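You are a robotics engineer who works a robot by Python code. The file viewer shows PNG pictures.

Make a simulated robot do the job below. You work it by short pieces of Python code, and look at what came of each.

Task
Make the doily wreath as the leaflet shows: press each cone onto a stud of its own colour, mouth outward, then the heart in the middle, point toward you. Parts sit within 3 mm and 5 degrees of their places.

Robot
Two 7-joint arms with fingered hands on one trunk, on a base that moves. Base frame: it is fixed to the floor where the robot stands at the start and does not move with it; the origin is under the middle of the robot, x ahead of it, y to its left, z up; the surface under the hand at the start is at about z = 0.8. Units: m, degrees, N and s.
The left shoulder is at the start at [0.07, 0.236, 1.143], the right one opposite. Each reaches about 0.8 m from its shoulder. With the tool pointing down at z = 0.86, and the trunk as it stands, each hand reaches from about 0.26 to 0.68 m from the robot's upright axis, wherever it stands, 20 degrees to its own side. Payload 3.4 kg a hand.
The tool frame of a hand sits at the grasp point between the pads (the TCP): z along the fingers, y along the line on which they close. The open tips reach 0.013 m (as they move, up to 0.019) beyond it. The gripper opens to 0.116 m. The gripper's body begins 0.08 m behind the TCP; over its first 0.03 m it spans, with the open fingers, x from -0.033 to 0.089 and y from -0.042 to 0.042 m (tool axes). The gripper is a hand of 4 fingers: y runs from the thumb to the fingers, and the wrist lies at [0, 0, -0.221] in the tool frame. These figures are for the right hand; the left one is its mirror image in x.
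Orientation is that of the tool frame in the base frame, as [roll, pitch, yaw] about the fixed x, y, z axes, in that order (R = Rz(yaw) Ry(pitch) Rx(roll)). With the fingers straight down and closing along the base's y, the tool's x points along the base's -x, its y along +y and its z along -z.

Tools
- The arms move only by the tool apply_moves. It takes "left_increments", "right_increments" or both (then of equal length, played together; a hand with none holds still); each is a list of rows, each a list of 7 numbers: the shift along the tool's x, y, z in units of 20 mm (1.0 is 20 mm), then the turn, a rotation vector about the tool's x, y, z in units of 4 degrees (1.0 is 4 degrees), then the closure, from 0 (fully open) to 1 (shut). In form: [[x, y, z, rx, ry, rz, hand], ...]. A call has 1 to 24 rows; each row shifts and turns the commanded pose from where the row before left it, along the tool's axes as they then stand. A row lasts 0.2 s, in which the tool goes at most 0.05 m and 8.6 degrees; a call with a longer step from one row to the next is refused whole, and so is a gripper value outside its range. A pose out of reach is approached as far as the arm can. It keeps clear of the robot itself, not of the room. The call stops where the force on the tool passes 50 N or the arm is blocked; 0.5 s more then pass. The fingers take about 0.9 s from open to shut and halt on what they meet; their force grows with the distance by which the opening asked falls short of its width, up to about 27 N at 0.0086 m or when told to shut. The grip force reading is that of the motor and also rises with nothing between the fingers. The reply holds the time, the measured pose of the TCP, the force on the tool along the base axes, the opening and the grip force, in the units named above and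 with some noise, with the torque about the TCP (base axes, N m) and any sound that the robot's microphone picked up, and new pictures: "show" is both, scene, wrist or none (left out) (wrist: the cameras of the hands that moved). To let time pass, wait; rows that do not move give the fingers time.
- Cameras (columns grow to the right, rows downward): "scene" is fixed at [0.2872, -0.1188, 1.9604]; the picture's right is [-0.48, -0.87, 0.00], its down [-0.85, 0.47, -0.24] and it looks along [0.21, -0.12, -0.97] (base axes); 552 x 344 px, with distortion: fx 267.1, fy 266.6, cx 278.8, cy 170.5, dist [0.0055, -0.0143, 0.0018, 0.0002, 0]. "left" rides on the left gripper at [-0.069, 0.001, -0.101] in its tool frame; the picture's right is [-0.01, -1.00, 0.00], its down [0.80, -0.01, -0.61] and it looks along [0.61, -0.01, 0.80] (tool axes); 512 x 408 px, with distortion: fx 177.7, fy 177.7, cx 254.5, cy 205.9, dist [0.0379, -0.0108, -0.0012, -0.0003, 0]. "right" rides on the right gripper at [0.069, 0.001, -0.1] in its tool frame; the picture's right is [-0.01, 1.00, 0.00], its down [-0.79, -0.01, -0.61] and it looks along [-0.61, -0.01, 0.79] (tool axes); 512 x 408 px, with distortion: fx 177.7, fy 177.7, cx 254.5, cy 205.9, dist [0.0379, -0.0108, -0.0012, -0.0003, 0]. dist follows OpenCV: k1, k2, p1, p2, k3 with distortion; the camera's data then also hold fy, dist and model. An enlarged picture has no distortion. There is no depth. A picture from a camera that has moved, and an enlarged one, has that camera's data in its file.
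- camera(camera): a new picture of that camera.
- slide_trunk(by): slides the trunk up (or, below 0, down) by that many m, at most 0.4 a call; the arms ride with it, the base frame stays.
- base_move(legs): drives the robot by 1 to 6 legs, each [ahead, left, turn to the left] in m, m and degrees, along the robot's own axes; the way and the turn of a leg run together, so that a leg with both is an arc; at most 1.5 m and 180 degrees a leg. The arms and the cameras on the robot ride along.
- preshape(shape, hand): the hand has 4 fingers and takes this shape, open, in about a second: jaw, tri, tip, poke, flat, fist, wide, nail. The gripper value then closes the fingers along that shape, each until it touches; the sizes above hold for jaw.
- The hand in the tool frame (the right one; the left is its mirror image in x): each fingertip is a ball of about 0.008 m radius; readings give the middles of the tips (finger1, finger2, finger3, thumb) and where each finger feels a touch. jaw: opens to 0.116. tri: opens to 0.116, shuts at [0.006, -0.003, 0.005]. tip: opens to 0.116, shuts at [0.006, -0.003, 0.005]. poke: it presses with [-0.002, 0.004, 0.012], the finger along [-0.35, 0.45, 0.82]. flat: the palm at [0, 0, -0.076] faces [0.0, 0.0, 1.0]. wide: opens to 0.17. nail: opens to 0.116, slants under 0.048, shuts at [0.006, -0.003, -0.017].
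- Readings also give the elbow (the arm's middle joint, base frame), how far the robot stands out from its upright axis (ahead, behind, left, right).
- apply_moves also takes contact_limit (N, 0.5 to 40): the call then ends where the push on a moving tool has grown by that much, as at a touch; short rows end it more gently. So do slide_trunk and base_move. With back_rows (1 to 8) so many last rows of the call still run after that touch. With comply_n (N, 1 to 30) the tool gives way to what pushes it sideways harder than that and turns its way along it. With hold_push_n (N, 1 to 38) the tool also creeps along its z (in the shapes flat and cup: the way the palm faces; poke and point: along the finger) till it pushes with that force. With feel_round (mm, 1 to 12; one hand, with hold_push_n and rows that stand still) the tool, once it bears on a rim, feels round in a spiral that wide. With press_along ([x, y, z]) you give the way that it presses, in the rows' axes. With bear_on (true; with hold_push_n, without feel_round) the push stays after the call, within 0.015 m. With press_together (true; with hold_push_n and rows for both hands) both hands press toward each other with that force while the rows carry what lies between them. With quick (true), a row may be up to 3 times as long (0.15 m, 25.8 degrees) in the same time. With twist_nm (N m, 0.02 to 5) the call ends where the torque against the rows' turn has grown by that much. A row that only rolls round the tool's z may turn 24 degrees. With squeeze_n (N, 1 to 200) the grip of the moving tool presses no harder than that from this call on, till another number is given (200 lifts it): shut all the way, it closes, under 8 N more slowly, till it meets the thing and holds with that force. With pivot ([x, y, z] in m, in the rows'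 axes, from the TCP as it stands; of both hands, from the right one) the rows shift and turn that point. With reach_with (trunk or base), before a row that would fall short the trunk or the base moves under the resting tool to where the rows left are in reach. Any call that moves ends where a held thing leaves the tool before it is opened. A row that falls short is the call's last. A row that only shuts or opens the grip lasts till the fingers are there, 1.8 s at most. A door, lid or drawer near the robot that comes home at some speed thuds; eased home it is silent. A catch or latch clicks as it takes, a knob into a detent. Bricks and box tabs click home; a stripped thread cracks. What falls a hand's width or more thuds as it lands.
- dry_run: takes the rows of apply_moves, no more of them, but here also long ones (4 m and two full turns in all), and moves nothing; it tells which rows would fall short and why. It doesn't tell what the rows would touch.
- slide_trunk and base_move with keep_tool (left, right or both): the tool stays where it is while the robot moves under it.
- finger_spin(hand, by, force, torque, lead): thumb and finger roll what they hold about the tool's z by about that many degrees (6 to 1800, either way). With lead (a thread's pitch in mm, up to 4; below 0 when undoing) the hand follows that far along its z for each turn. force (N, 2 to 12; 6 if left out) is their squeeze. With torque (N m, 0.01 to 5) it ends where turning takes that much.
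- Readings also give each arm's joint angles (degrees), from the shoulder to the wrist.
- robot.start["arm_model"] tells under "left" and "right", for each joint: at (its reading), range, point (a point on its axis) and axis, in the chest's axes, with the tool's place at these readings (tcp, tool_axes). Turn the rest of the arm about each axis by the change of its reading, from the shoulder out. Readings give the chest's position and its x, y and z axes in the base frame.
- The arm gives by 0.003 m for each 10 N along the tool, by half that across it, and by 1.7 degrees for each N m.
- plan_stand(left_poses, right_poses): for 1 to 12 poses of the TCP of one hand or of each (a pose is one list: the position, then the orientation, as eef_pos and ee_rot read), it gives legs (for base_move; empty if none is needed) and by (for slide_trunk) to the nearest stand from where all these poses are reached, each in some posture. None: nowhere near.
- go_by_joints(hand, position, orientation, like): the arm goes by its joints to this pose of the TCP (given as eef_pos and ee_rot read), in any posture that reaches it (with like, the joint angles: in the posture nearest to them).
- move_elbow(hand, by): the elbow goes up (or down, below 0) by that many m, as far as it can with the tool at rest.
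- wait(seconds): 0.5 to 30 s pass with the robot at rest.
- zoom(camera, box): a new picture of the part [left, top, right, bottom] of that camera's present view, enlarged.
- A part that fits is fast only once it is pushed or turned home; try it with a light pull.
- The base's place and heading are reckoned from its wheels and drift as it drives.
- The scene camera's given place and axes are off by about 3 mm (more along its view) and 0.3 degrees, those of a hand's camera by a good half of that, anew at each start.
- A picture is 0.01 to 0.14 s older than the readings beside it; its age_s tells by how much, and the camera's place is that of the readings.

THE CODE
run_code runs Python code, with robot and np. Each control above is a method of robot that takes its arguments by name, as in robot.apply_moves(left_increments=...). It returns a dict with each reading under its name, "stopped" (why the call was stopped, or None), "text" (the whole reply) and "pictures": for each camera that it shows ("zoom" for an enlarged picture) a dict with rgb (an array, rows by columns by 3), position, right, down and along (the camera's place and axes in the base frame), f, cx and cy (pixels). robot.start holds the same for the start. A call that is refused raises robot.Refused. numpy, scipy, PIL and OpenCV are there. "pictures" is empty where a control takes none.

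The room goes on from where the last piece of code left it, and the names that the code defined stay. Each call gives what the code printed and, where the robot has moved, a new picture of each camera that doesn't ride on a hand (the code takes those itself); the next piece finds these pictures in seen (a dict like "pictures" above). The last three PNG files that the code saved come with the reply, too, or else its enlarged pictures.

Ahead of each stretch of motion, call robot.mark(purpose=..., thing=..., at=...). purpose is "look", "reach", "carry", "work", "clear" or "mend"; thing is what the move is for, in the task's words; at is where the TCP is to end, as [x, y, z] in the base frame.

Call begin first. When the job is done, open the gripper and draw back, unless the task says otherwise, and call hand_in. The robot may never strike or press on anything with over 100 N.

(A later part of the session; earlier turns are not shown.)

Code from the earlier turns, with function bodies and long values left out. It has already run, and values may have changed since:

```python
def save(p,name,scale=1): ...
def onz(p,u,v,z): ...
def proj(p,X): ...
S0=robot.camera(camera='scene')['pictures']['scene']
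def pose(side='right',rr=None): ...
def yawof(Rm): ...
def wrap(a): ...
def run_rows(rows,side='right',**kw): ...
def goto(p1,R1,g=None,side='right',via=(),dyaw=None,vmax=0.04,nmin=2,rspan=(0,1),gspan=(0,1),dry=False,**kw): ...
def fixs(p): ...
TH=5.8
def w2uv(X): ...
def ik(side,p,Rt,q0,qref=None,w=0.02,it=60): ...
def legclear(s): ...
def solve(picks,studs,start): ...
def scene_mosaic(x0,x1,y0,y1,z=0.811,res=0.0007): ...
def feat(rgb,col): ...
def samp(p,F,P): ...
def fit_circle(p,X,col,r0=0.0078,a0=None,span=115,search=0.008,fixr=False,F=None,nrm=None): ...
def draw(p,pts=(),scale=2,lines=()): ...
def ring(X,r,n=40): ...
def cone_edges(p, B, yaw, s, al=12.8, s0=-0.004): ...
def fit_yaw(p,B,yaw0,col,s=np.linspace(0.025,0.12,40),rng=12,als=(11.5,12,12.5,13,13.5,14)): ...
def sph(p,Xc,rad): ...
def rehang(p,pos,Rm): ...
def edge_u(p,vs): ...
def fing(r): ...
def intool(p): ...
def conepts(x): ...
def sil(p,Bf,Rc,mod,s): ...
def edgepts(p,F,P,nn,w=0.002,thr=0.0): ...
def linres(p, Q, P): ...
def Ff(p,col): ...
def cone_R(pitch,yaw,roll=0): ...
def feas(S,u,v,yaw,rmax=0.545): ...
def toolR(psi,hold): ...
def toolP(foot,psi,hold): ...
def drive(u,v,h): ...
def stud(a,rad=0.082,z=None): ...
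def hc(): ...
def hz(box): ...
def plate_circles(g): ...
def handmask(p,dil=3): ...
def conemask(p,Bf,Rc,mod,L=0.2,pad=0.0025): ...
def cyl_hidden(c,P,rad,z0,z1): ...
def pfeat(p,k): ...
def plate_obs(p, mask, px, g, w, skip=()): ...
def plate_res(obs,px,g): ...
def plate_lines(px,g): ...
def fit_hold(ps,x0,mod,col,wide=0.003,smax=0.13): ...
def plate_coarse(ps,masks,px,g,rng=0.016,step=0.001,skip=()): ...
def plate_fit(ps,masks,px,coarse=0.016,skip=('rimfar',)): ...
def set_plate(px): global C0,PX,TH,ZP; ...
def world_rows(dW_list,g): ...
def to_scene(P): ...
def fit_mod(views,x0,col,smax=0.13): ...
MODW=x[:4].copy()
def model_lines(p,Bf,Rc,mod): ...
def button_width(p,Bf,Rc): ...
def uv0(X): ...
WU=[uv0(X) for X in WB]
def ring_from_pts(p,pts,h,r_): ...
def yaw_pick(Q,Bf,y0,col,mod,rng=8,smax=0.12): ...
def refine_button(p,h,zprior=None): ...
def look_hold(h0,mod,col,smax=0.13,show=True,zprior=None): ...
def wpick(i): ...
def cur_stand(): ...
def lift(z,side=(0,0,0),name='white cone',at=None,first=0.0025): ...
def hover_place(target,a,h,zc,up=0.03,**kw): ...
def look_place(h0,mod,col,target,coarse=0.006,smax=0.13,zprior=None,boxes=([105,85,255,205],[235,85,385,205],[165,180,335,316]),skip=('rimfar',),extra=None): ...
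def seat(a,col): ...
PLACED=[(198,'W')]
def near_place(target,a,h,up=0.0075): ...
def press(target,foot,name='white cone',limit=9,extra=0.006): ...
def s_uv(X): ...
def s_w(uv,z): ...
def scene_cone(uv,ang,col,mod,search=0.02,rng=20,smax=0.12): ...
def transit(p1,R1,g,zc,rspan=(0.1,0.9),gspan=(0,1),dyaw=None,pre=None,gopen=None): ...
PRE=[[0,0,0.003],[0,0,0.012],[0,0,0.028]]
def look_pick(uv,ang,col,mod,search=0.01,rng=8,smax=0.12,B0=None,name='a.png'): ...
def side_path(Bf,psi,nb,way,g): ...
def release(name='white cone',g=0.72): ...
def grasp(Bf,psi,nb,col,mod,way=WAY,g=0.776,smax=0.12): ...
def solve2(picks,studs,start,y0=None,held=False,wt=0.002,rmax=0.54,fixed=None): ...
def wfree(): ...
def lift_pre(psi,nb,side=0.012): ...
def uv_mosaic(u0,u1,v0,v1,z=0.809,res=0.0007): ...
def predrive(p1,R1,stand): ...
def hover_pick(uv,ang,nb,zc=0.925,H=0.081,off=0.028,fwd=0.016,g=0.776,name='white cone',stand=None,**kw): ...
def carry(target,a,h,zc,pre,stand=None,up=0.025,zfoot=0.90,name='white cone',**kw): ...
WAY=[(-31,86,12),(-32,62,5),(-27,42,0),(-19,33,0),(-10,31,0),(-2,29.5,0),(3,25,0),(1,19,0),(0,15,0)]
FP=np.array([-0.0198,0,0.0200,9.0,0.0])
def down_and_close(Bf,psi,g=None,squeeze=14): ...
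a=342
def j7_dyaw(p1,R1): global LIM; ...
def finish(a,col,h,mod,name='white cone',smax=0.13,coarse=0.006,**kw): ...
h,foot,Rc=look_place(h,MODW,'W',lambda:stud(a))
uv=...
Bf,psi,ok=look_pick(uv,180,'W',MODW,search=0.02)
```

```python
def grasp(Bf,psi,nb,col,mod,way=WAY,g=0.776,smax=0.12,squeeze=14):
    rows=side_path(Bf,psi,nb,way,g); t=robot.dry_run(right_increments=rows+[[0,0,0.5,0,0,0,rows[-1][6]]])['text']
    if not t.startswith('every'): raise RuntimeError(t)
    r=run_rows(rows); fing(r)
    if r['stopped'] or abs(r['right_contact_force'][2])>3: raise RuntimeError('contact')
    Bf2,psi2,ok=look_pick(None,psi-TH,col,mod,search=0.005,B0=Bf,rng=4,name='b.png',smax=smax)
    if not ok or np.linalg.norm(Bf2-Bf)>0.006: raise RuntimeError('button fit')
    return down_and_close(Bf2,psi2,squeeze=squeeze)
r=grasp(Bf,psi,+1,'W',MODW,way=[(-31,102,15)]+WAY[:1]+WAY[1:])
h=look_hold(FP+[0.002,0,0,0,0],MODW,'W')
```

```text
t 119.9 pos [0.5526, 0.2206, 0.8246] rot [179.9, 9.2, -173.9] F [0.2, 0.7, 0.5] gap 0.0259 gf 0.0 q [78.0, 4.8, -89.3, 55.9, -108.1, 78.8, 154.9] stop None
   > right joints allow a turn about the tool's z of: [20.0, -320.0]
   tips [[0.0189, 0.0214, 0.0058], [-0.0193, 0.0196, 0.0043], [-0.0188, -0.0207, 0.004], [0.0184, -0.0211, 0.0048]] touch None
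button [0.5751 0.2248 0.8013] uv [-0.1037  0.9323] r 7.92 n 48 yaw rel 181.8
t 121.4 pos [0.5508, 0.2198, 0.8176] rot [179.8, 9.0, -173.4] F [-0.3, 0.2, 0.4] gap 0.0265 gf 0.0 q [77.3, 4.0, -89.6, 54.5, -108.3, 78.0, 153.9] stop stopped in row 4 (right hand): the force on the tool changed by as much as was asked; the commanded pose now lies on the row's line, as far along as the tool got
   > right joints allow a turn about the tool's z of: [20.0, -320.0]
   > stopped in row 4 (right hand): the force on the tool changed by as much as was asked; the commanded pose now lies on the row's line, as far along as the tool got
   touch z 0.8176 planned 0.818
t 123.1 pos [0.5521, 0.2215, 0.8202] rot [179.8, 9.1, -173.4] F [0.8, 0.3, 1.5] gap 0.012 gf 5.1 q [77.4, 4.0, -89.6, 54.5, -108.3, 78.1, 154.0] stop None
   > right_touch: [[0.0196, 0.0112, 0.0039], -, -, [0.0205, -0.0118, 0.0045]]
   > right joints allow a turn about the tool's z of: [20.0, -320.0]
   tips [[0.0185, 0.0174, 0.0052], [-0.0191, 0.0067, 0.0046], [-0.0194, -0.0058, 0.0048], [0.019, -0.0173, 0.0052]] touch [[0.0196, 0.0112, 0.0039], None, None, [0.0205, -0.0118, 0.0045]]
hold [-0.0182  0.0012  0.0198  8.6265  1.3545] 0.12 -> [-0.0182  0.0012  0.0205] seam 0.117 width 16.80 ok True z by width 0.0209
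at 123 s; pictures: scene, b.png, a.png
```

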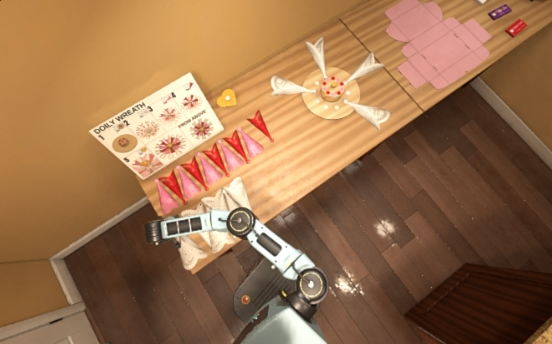

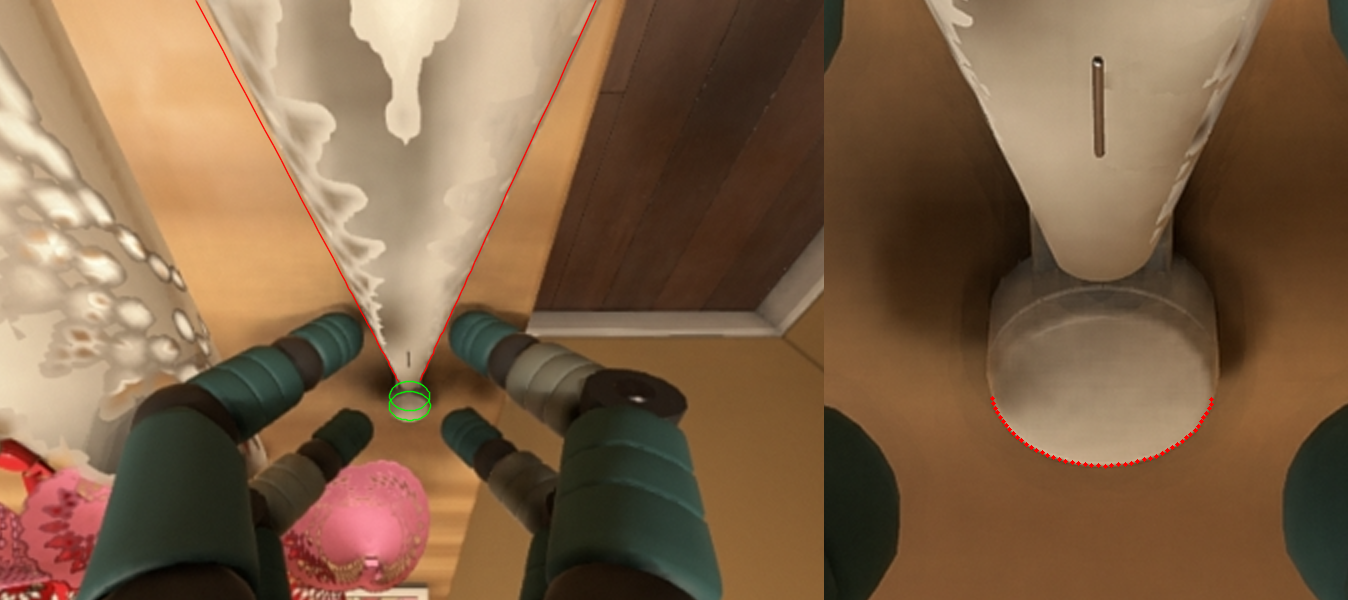

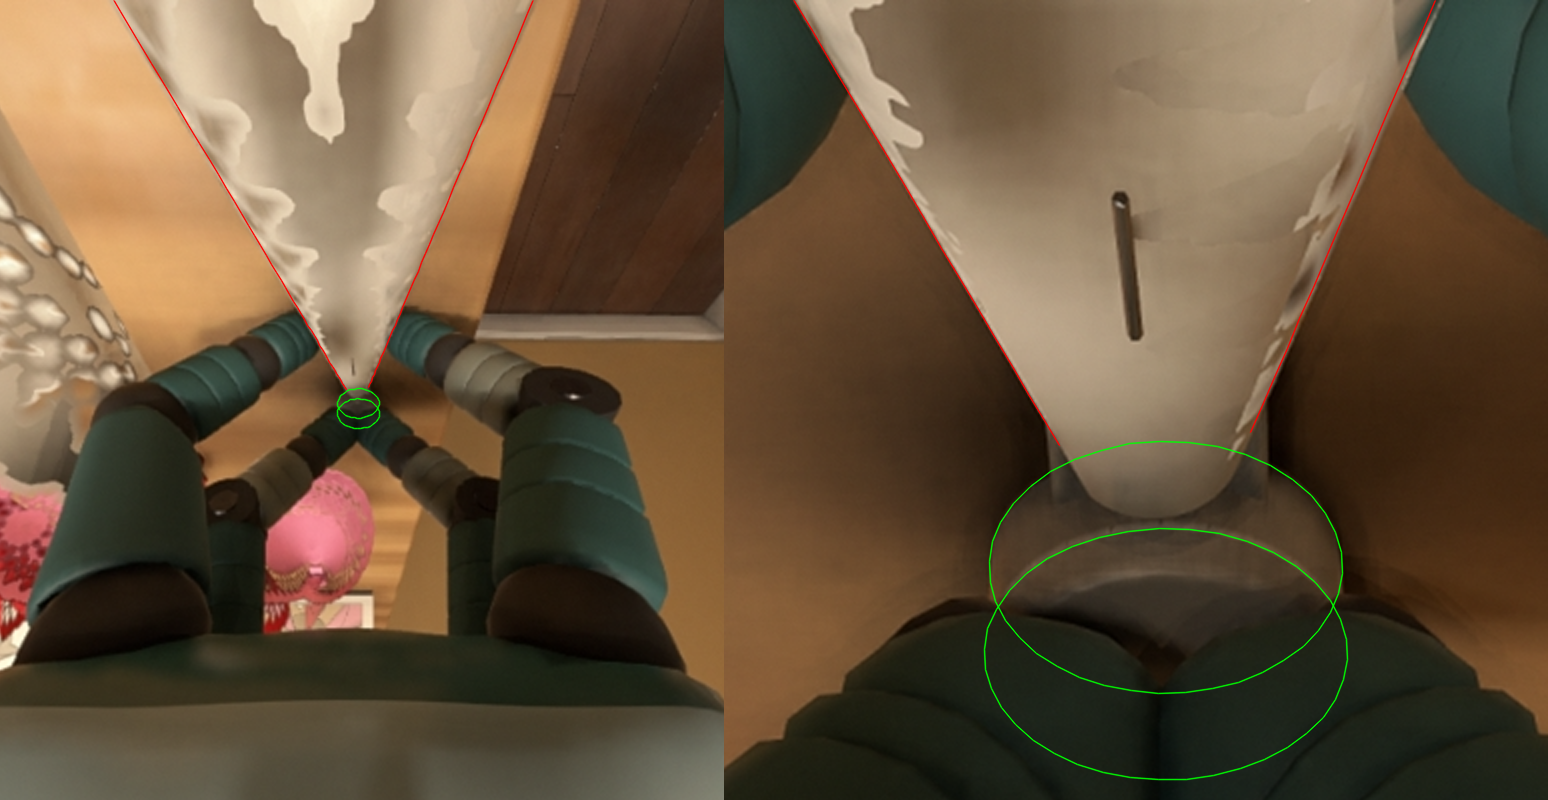

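```python
save(uv_mosaic(-0.36,0.0,0.5,1.02,res=0.0008),'c.png')
WU[8]=np.array([-0.303,0.865]); WU[7]=np.array([-0.11,0.775]); WU[6]=np.array([-0.303,0.70]); WU[5]=np.array([-0.12,0.62]); WU[4]=np.array([-0.303,0.55])
solve2([wpick(i) for i in (8,7,6,5,4)],wfree(),cur_stand(),held=True)
```

```text
cost 4.89
pick [-0.7   0.81 13.16] [0 0 0] -> stud 126 [-0.62  0.65 25.  ] [  0.26  -0.72 128.  ]
pick [-0.62  0.65 25.  ] [ 0.43  0.04 12.86] -> stud 162 [-0.62  0.65 15.  ] [ 0.31 -0.71 84.02]
pick [-0.7  0.7  5. ] [  0.54   0.03 147.82] -> stud 234 [-0.54  0.5  15.  ] [ 0.28 -0.71 12.54]
pick [-0.58  0.5  25.  ] [ 0.39  0.04 20.84] -> stud 18 [-0.46  0.45 25.  ] [  0.36  -0.62 -99.39]
pick [-0.46  0.45 25.  ] [   0.33    0.03 -149.24] -> stud 90 [-0.58  0.4  25.  ] [   0.41   -0.48 -144.9 ]
pick [-0.58  0.4  25.  ] [ 0.36 -0.   22.88] -> stud 306 [-0.54  0.35 25.  ] [  0.37  -0.68 -42.58]
at 123 s; pictures: c.png
```

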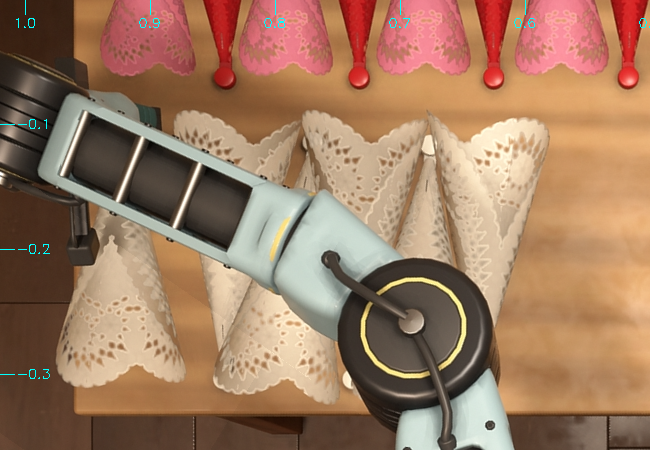

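```python
a=126
r=carry(stud(a),a,h,0.935,lift_pre(psi,+1),stand=(-0.62,0.65,25))
h,foot,Rc=look_place(h,MODW,'W',lambda:stud(a),coarse=0.025,boxes=([125,75,275,195],[235,75,385,195],[165,160,335,296]))
save(uv_mosaic(-0.36,0.0,0.5,1.02,res=0.0008),'c.png')
```

```text
turn -69 [ 52. 105. -68.  65. -81.  74. 133.] 0.0
24 rows; every row is in reach
t 128.7 pos [0.4658, -0.5737, 0.9204] rot [-179.8, 8.9, 117.3] F [0.7, -0.3, -0.1] gap 0.0122 gf 13.9 q [36.6, 109.6, -61.5, 68.8, -72.6, 68.4, 133.1] stop None
   > right_touch: [[0.0201, 0.0103, 0.0029], -, -, [0.0196, -0.0123, 0.0028]]
   > right joints allow a turn about the tool's z of: [40.0, -300.0]
base [0.0859, -0.1047, 29.0] wanted [ 0.0833 -0.0984] 29.639097462782704
t 130.7 pos [0.6725, -0.6317, 0.9185] rot [-179.8, 8.9, 128.4] F [-0.5, -0.3, -0.2] gap 0.0121 gf 14.1 q [36.6, 109.5, -61.5, 68.7, -72.7, 68.4, 133.1] stop None
   > right_touch: [[0.02, 0.0096, 0.0032], -, -, [0.0194, -0.0116, 0.0028]]
   tips [[0.0187, 0.0153, 0.0041], [-0.0186, 0.0054, 0.0041], [-0.0193, -0.0046, 0.0053], [0.0185, -0.0174, 0.0045]] touch [[0.02, 0.0096, 0.0032], None, None, [0.0194, -0.0116, 0.0028]]
hold [-0.0156  0.0006  0.0205 11.2991  0.9969] 0.19 -> [-0.0158  0.0007  0.0208] seam 0.083 width 16.85 ok True z by width 0.0211
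plate [ 0.7457 -0.6927  0.8098  4.1615] 0.066 153 moved [-8.1  3.4  0.4]
foot - stud (along, left, up) mm [-7.17 16.45 90.58] cone yaw rel plate 125.2 pitch 2.4 roll 0.4
at 131 s; pictures: scene, a.png, c.png
```

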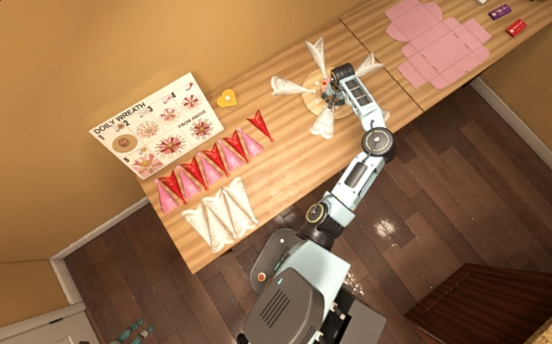

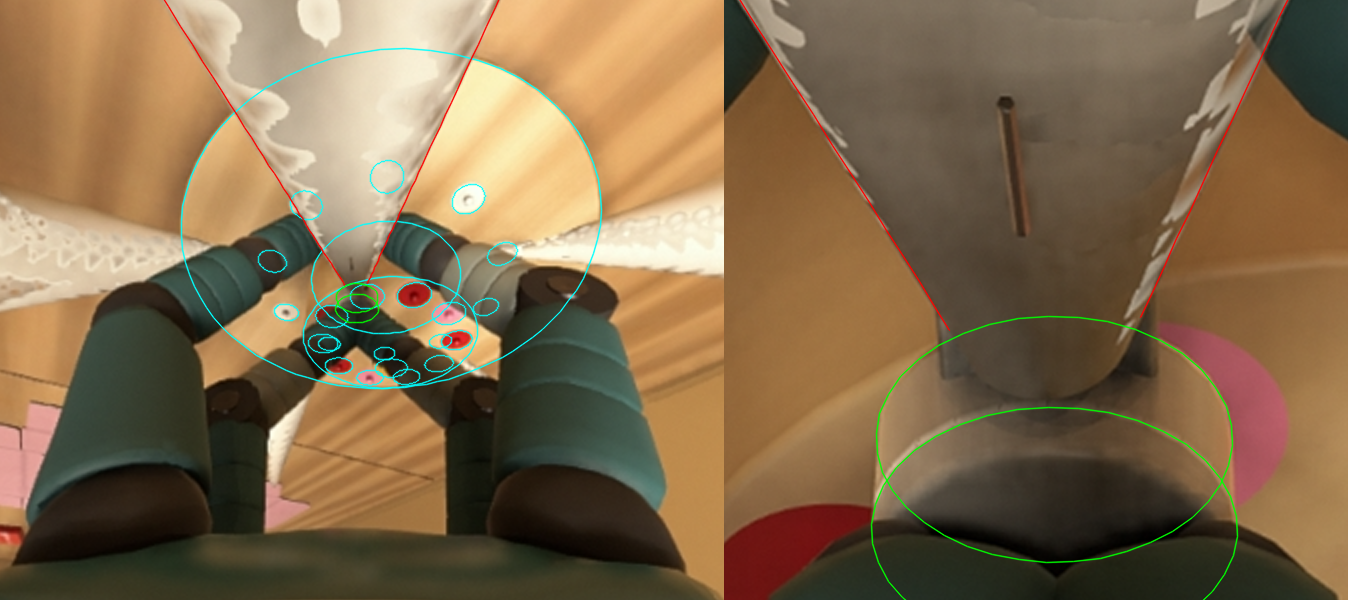

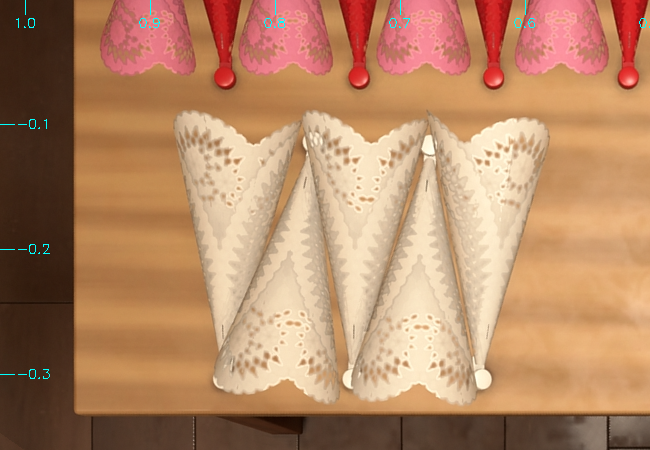

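```python
def near_place(target,a,h,up=0.0075):
    psi=a+TH; tp=toolP(target+[0,0,up],psi,h); dz=pose()[0][2]-tp[2]
    if dz<0.035: return goto(tp,toolR(psi,h),vmax=0.012,via=[tp+[0,0,dz*0.7]])
    return goto(tp,toolR(psi,h),vmax=0.024,via=[tp+[0,0,dz*0.9],tp+[0,0,dz*0.4]],rspan=(0,0.6))
h,foot,ok=finish(a,'W',h,MODW)
```

```text
t 132.7 pos [0.68, -0.614, 0.8351] rot [179.6, 11.6, 129.3] F [-0.1, 0.6, -0.1] gap 0.0121 gf 14.2 q [32.8, 104.0, -68.4, 71.7, -75.0, 53.9, 138.9] stop None
   > right_touch: [[0.0197, 0.01, 0.0029], -, -, [0.0197, -0.0118, 0.0042]]
   > right joints allow a turn about the tool's z of: [30.0, -310.0]
hold [-0.0158  0.0007  0.0208 11.4704  1.2514] 0.12 -> [-0.0157  0.0008  0.021 ] seam 0.058 width 16.90 ok True z by width 0.0211
plate [ 0.7464 -0.6936  0.8107  4.1492] 0.059 245 moved [ 0.7 -0.9  0.9]
foot - stud (along, left, up) mm [ 2.04 -1.27  7.  ] cone yaw rel plate 126.5 pitch -0.1 roll -0.1
t 135.8 pos [0.6802, -0.6154, 0.8273] rot [179.8, 11.7, 129.2] F [-0.2, 1.8, 4.0] gap 0.0122 gf 13.8 q [32.2, 102.9, -68.7, 70.4, -74.8, 53.1, 138.5] stop stopped in row 11 (right hand): the force on the tool changed by as much as was asked; the commanded pose now lies on the row's line, as far along as the tool got
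   > right_touch: [[0.0193, 0.0102, 0.0029], -, -, [0.0202, -0.0114, 0.0036]]
   > right joints allow a turn about the tool's z of: [30.0, -310.0]
   > heard: snap
   > stopped in row 11 (right hand): the force on the tool changed by as much as was asked; the commanded pose now lies on the row's line, as far along as the tool got
   tips [[0.0187, 0.0153, 0.0041], [-0.0186, 0.0054, 0.0041], [-0.0191, -0.0043, 0.0035], [0.0174, -0.0164, 0.0036]] touch [[0.0193, 0.0102, 0.0029], None, None, [0.0202, -0.0114, 0.0036]]
SNAP True
hold [-0.0159  0.0009  0.0209 11.4051  0.9655] 0.12 -> [-0.0158  0.0009  0.0211] seam 0.095 width 16.90 ok True z by width 0.0212
plate [ 0.7464 -0.6929  0.8095  4.1673] 0.07 225 moved [ 0.   0.7 -1.2]
foot - stud (along, left, up) mm [ 0.16 -0.06  0.41] cone yaw rel plate 126.0 pitch -0.3 roll -0.0
at 136 s; pictures: scene, a.png
```

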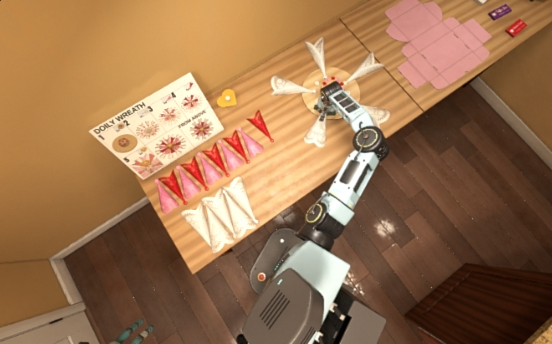

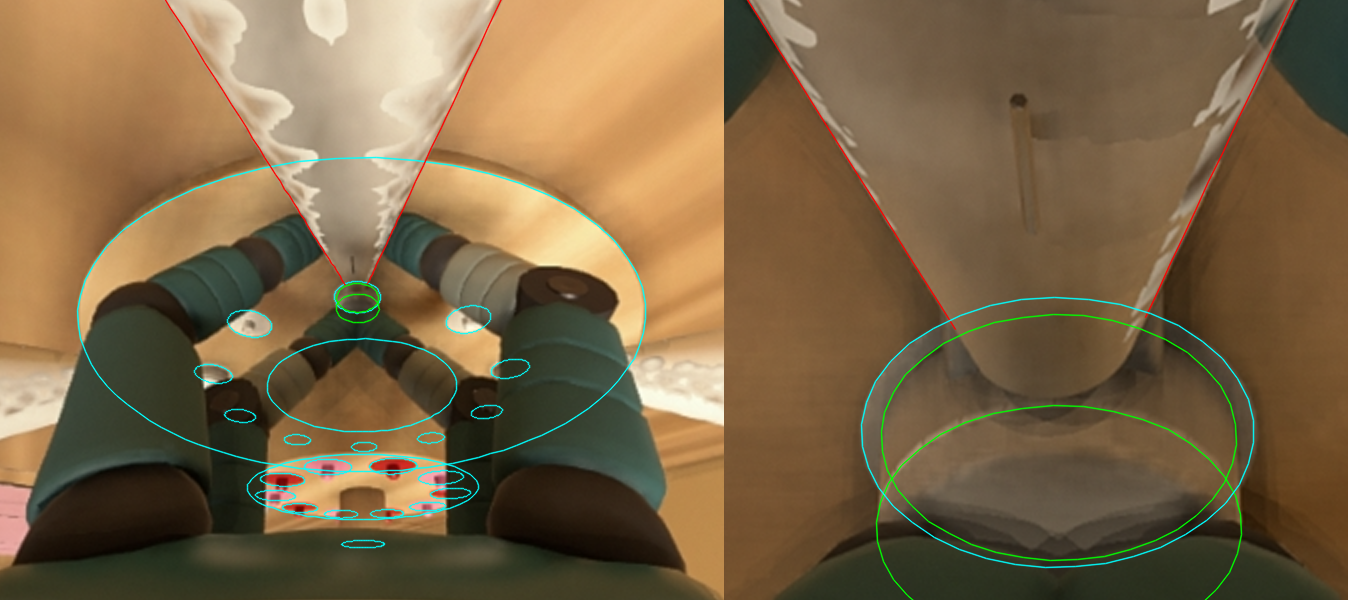

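```python
uv,ang=np.array([-0.305,0.843]),-7.0
r=release()
r=hover_pick(uv,ang,-1,H=0.085,off=0.035,pre=PRE,zc=0.93)
Bf,psi,ok=look_pick(uv,ang,'W',MODW,search=0.018); print(ok)
```

```text
t 138.1 pos [0.6804, -0.6152, 0.8268] rot [179.9, 11.6, 129.2] F [0.4, -0.5, 1.2] gap 0.0324 gf 0.0 q [32.2, 103.0, -68.6, 70.5, -74.8, 53.2, 138.6] stop None
   > right_touch: [-, -, -, [0.0226, -0.0264, 0.0145]]
   > right joints allow a turn about the tool's z of: [30.0, -310.0]
   tips [[0.0193, 0.0239, 0.0038], [-0.0189, 0.0246, 0.005], [-0.0189, -0.0246, 0.0058], [0.0171, -0.0244, 0.005]] touch [None, None, None, [0.0226, -0.0264, 0.0145]]
turn 228 [ 83.   5. -86.  84. -89.  89.  21.] 0.0
34 rows; every row is in reach
t 146.6 pos [0.3904, 0.1605, 0.9059] rot [-179.9, 9.1, -2.8] F [0.6, 0.0, 0.3] gap 0.0258 gf 0.0 q [74.7, 3.5, -76.6, 85.4, -98.1, 97.2, 21.7] stop None
   > right joints allow a turn about the tool's z of: [150.0, -190.0]
button [0.3808 0.1204 0.8013] uv [-0.3055  0.8377] r 8.08 n 48 yaw rel -5.2
True
at 147 s; pictures: scene, a.png
```

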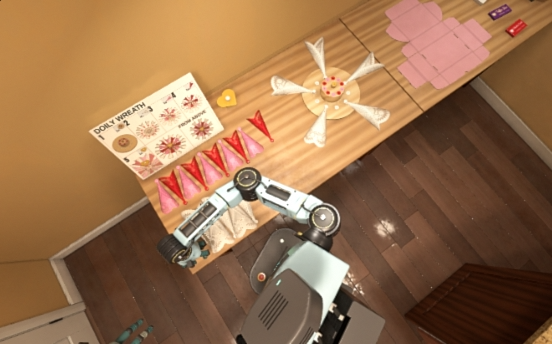

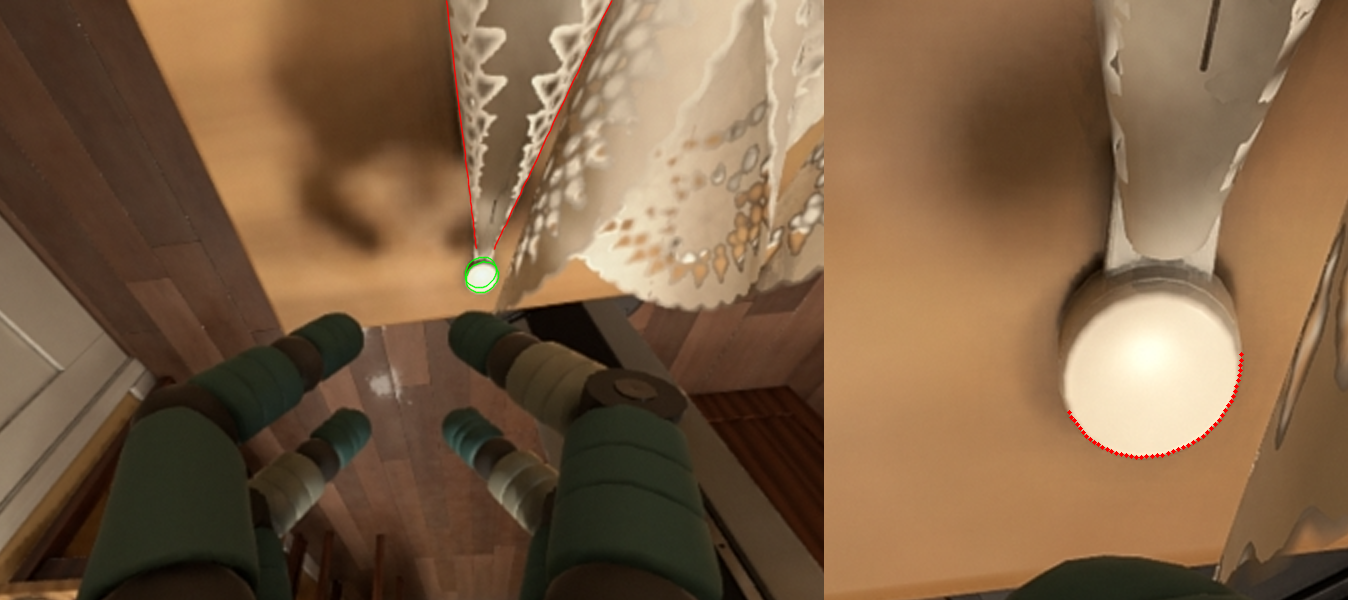

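```python
Q=hc(); save(Q,'a.png',2)
u,v=proj(fixs(S0),s_w((-0.21,0.65),0.82))[0]
z=fixs(robot.zoom(camera='scene',box=[int(u-50),int(v-31),int(u+50),int(v+31)])['pictures']['zoom']); save(z,'b.png',2)
u,v=proj(fixs(S0),s_w((-0.285,0.635),0.81))[0]
z=fixs(robot.zoom(camera='scene',box=[int(u-20),int(v-13),int(u+20),int(v+13)])['pictures']['zoom']); save(z,'c.png',2)
```

```text
at 147 s; pictures: a.png, b.png, c.png
```

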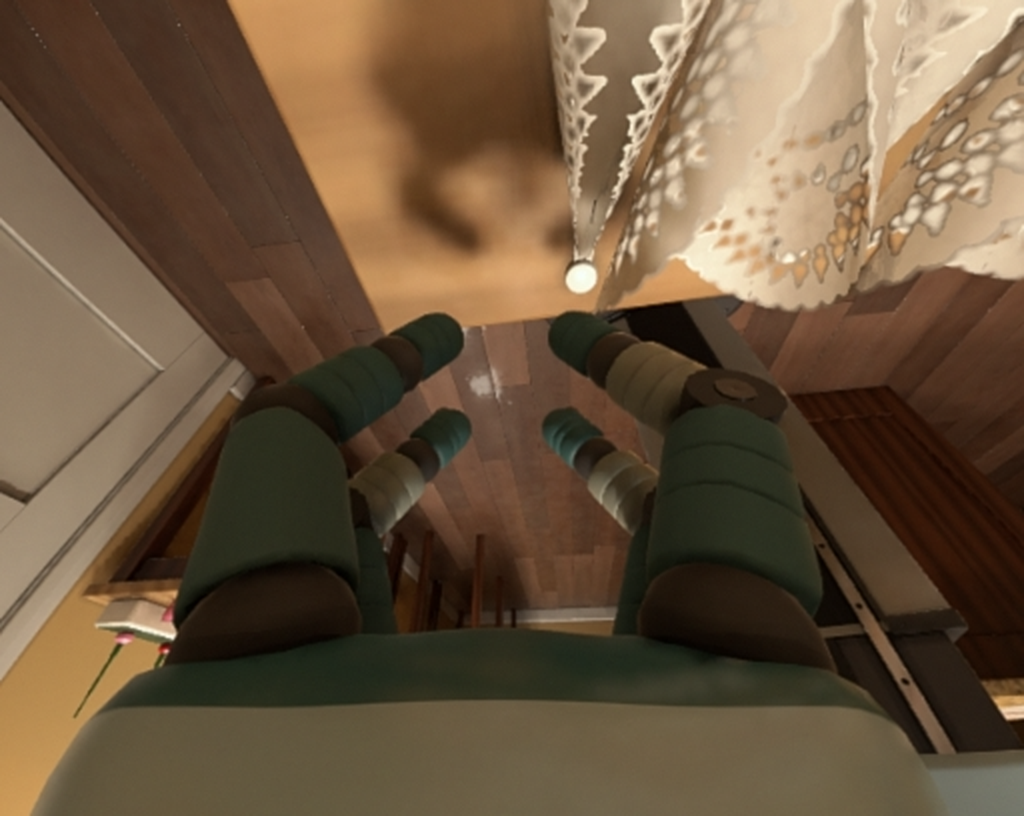

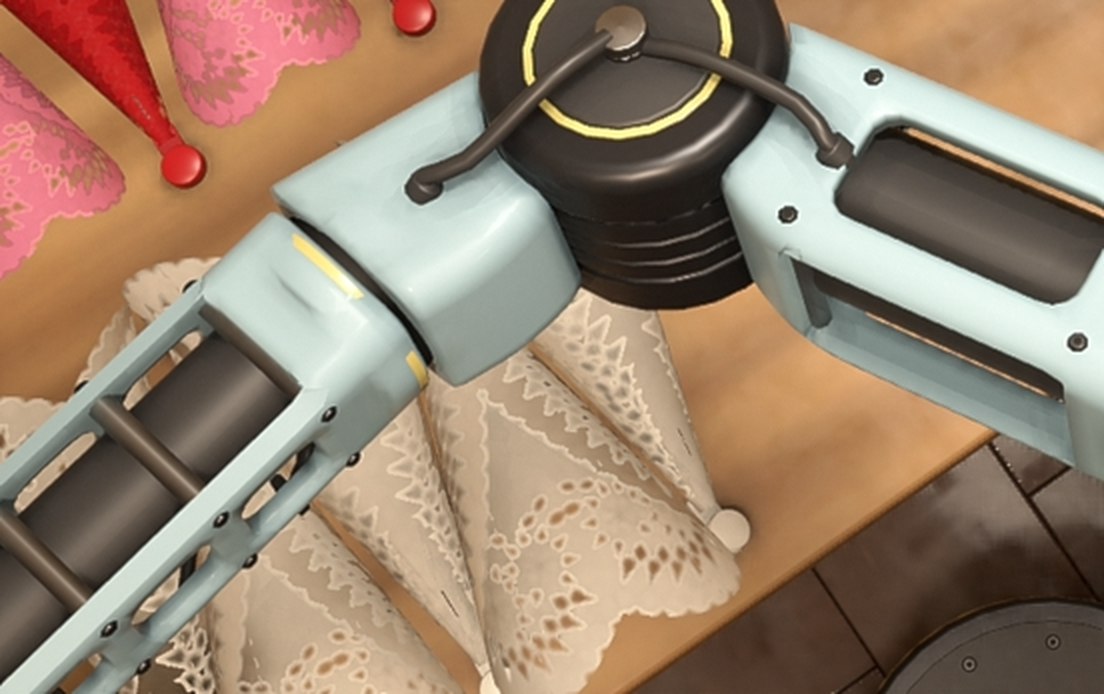

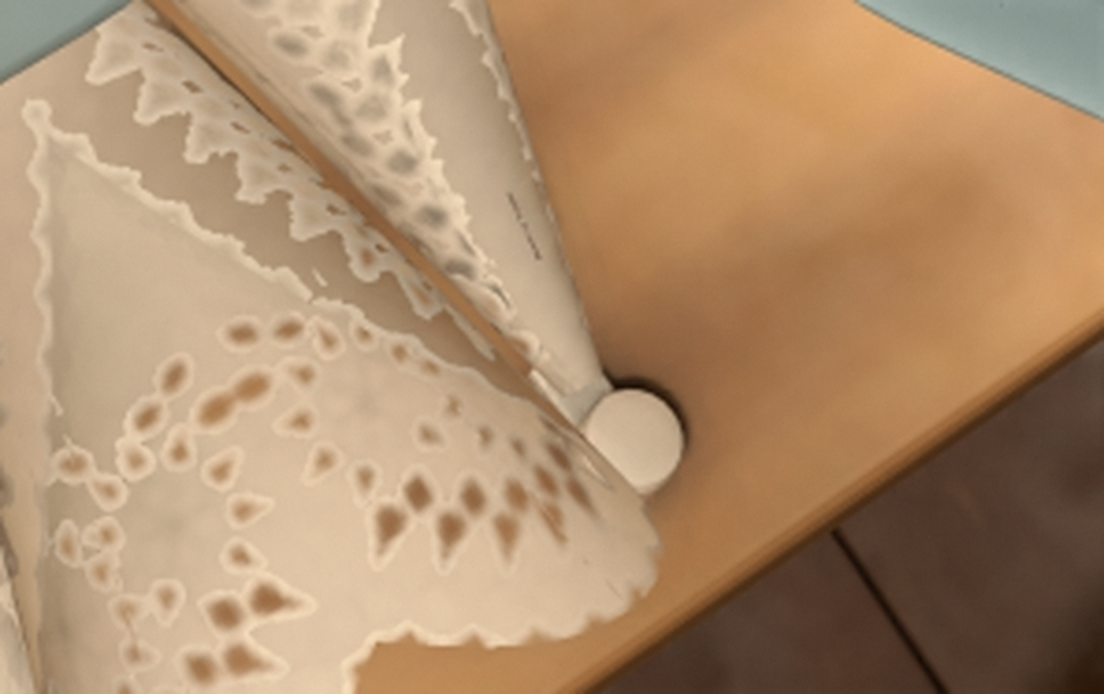

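```python
rows=side_path(Bf,psi,-1,[(-38,78,10),(-39,58,3),(-33,42,0),(-25,34,0),(-18,31.5,0),(-11,31,0),(-6,30,0)],0.776)
r=run_rows(rows); fing(r)
u,v=proj(fixs(S0),s_w((-0.26,0.63),0.81))[0]
z=fixs(robot.zoom(camera='scene',box=[int(u-40),int(v-25),int(u+40),int(v+25)])['pictures']['zoom']); save(z,'c.png',2); save(hc(),'a.png',2)
```

```text
t 148.4 pos [0.4035, 0.1252, 0.8399] rot [-179.8, 9.0, -1.3] F [-0.2, 0.4, 0.5] gap 0.0263 gf 0.0 q [68.6, 11.7, -81.5, 91.7, -102.4, 91.2, 18.3] stop None
   > right joints allow a turn about the tool's z of: [160.0, -190.0]
   tips [[0.0189, 0.0208, 0.0051], [-0.019, 0.0204, 0.0045], [-0.0189, -0.0217, 0.0056], [0.0181, -0.0215, 0.004]] touch None
at 148 s; pictures: scene, c.png, a.png
```

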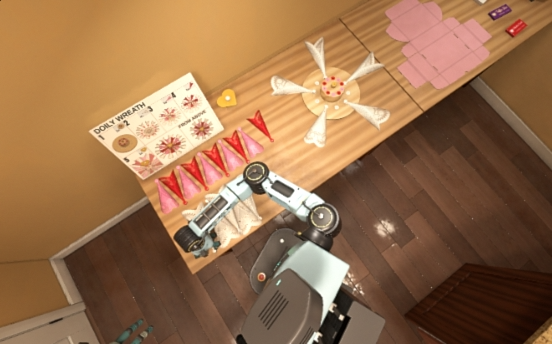

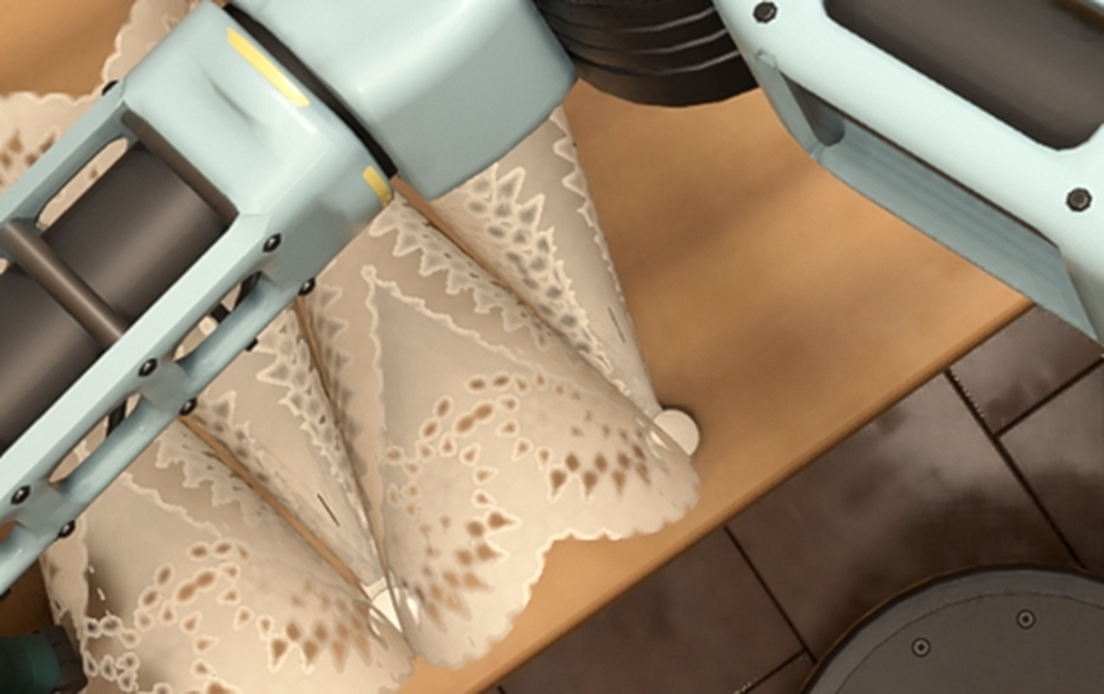

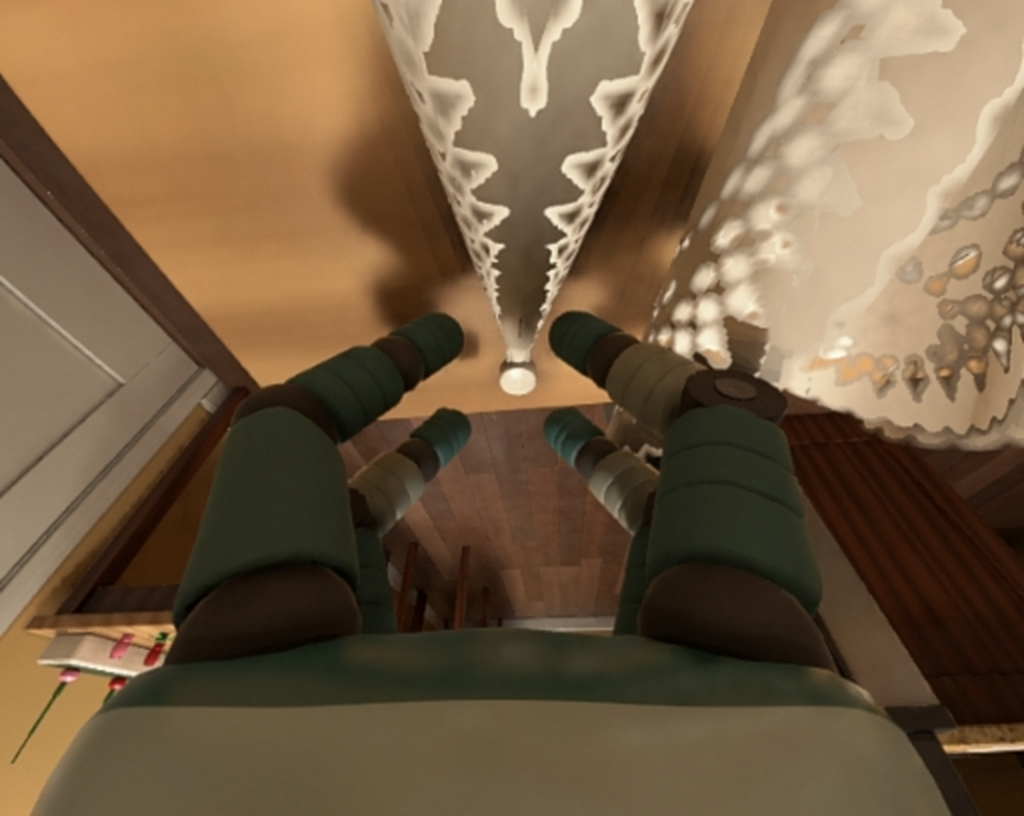

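```python
r=grasp(Bf,psi,-1,'W',MODW,way=[(-3,25,0),(-1,19,0),(0,15,0)])
h=look_hold(FP+[0.002,0,0,0,0],MODW,'W')
u,v=proj(fixs(S0),s_w((-0.26,0.63),0.81))[0]
z=fixs(robot.zoom(camera='scene',box=[int(u-40),int(v-25),int(u+40),int(v+25)])['pictures']['zoom']); save(z,'c.png',2)
```

```text
t 149.5 pos [0.4045, 0.1207, 0.8252] rot [179.9, 9.1, -0.8] F [-0.4, 0.5, -0.3] gap 0.0263 gf 0.1 q [67.3, 12.6, -82.8, 91.8, -103.5, 89.7, 17.3] stop None
   > right joints allow a turn about the tool's z of: [170.0, -190.0]
   tips [[0.0189, 0.0208, 0.0051], [-0.019, 0.0204, 0.0045], [-0.0189, -0.0217, 0.0056], [0.0181, -0.0215, 0.004]] touch None
button [0.3812 0.121  0.8013] uv [-0.3052  0.8384] r 8.0 n 48 yaw rel -6.5
t 150.9 pos [0.4029, 0.1192, 0.8182] rot [-179.9, 8.7, -2.3] F [0.5, 0.6, -0.5] gap 0.0264 gf 0.0 q [66.6, 12.8, -83.3, 92.3, -104.6, 88.8, 19.1] stop stopped in row 5 (right hand): the force on the tool changed by as much as was asked; the commanded pose now lies on the row's line, as far along as the tool got
   > right joints allow a turn about the tool's z of: [170.0, -190.0]
   > stopped in row 5 (right hand): the force on the tool changed by as much as was asked; the commanded pose now lies on the row's line, as far along as the tool got
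   touch z 0.8182 planned 0.818
t 152.5 pos [0.4029, 0.12, 0.8188] rot [-179.9, 8.8, -2.3] F [-0.1, 0.0, 1.5] gap 0.0139 gf 5.7 q [66.7, 12.7, -83.2, 92.0, -104.4, 88.8, 18.9] stop None
   > right_touch: [[0.0204, 0.0107, 0.0037], -, -, [0.0201, -0.0124, 0.0024]]
   > right joints allow a turn about the tool's z of: [170.0, -190.0]
   tips [[0.0187, 0.0171, 0.0033], [-0.0187, 0.0075, 0.0039], [-0.0191, -0.0054, 0.005], [0.0179, -0.0188, 0.0038]] touch [[0.0204, 0.0107, 0.0037], None, None, [0.0201, -0.0124, 0.0024]]
hold [-0.0183  0.0025  0.0198  9.1987  2.4085] 0.07 -> [-0.018   0.0024  0.02  ] seam 0.083 width 16.18 ok False z by width 0.0200
at 153 s; pictures: scene, b.png, a.png, c.png
```

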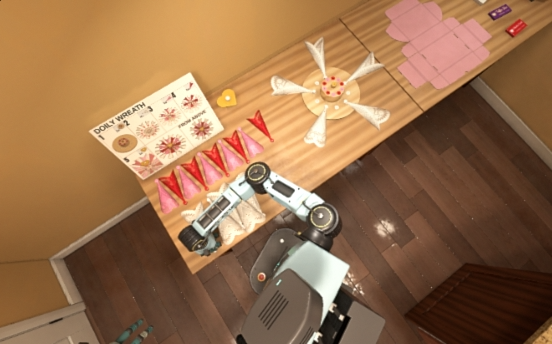

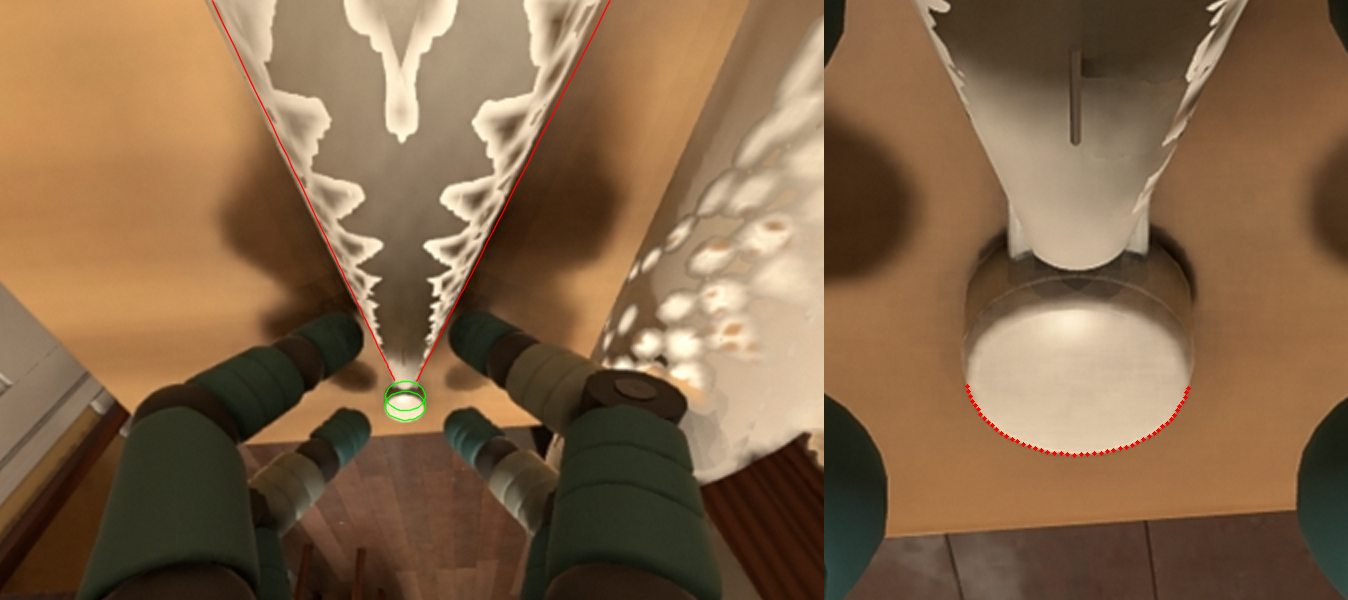

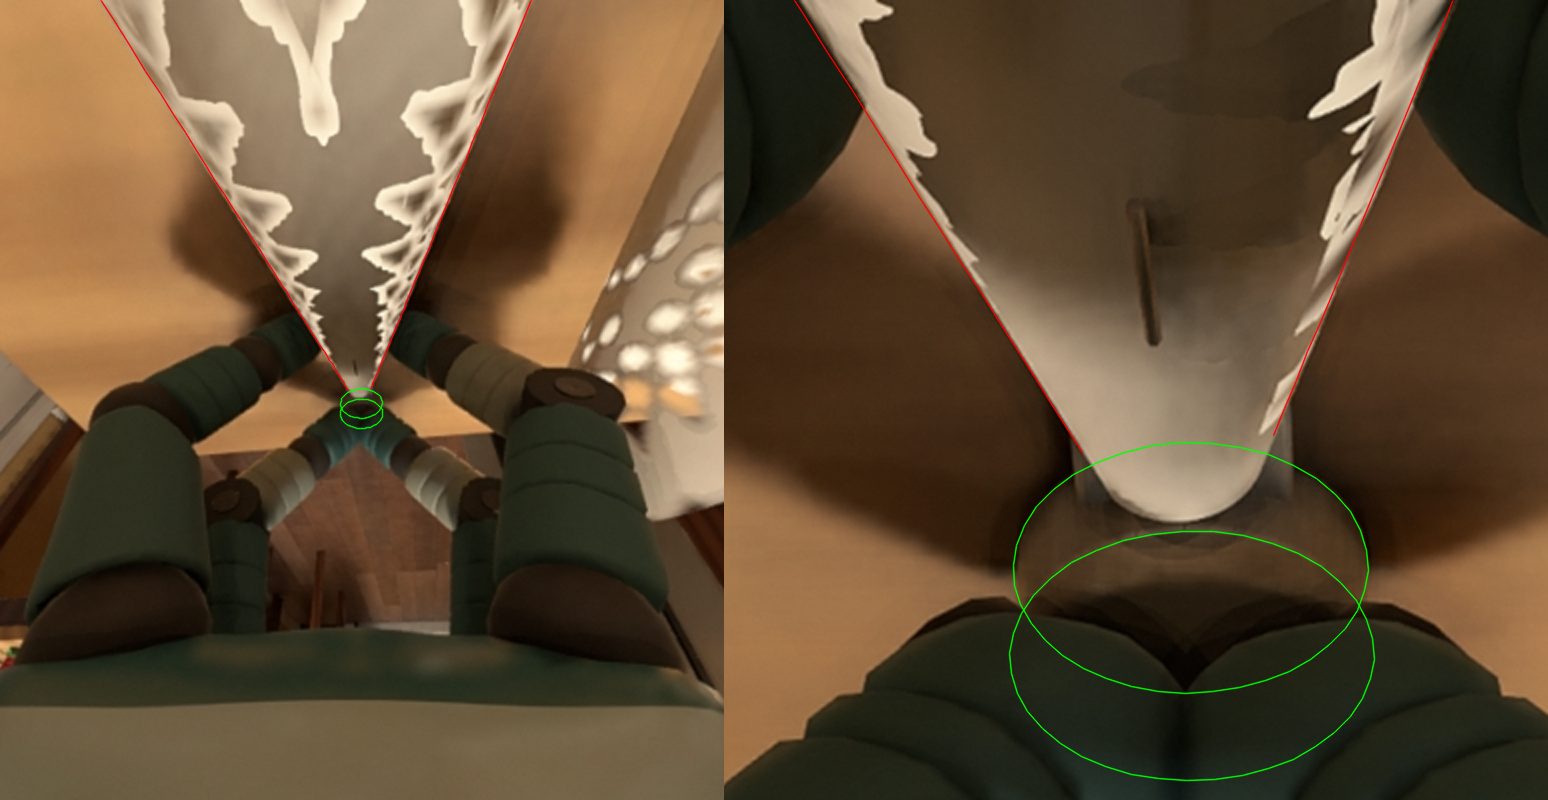

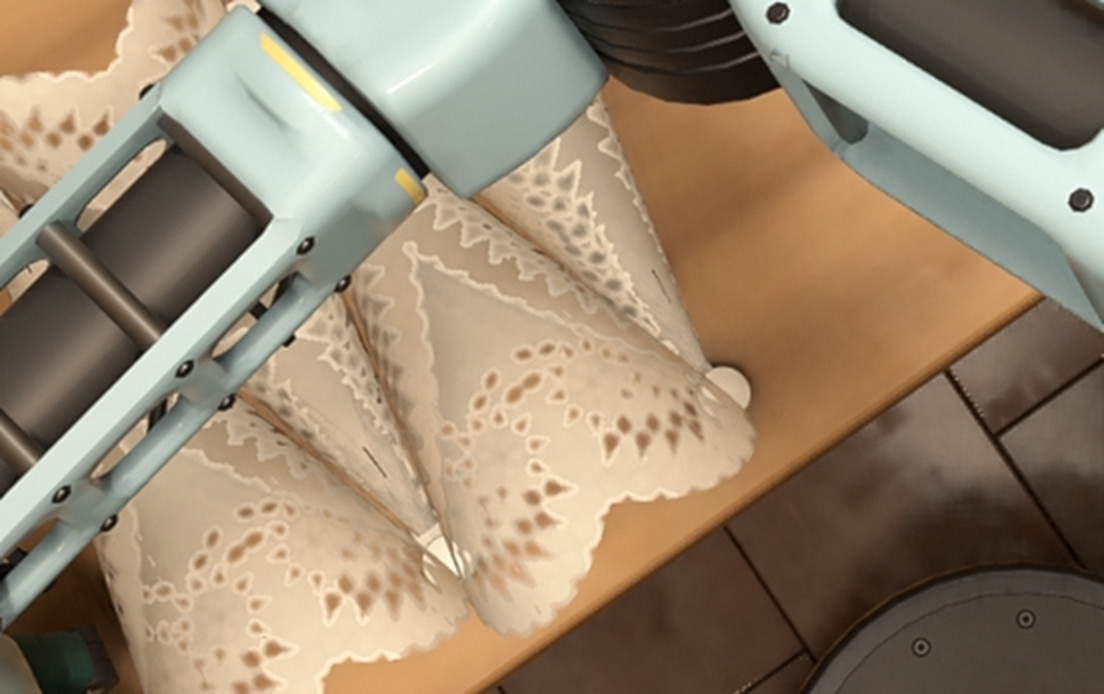

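```python
print(cur_stand())
a=162
r=carry(stud(a),a,h,0.935,lift_pre(psi,-1))
h,foot,Rc=look_place(h,MODW,'W',lambda:stud(a),coarse=0.012)
save(uv_mosaic(-0.36,0.0,0.5,1.02,res=0.0008),'c.png')
```

```text
[-0.6161  0.6346 24.8327]
turn -194 [ 52. 107. -87.  61. -61.  58.  83.] 0.0
31 rows; every row is in reach
t 160.8 pos [0.6385, -0.6704, 0.8499] rot [179.5, 9.2, 163.4] F [-0.8, -0.6, 0.4] gap 0.0134 gf 6.6 q [57.7, 108.5, -90.2, 63.6, -64.4, 58.4, 85.0] stop None
   > right_touch: [[0.0195, 0.0113, 0.0029], -, -, [0.0204, -0.0116, 0.0031]]
   > right joints allow a turn about the tool's z of: [90.0, -260.0]
   tips [[0.0189, 0.0157, 0.0033], [-0.0193, 0.0061, 0.0032], [-0.019, -0.0036, 0.0034], [0.0184, -0.015, 0.0042]] touch [[0.0195, 0.0113, 0.0029], None, None, [0.0204, -0.0116, 0.0031]]
hold [-0.0159  0.0017  0.0201 11.4383  1.8446] 0.13 -> [-0.0166  0.0018  0.0211] seam 0.094 width 16.65 ok True z by width 0.0221
plate [ 0.745  -0.6938  0.8101  4.0681] 0.063 256 moved [-1.5 -0.9  0.6]
foot - stud (along, left, up) mm [ 7.16  1.95 21.64] cone yaw rel plate 161.2 pitch 2.2 roll -0.2
at 161 s; pictures: scene, a.png, c.png
```

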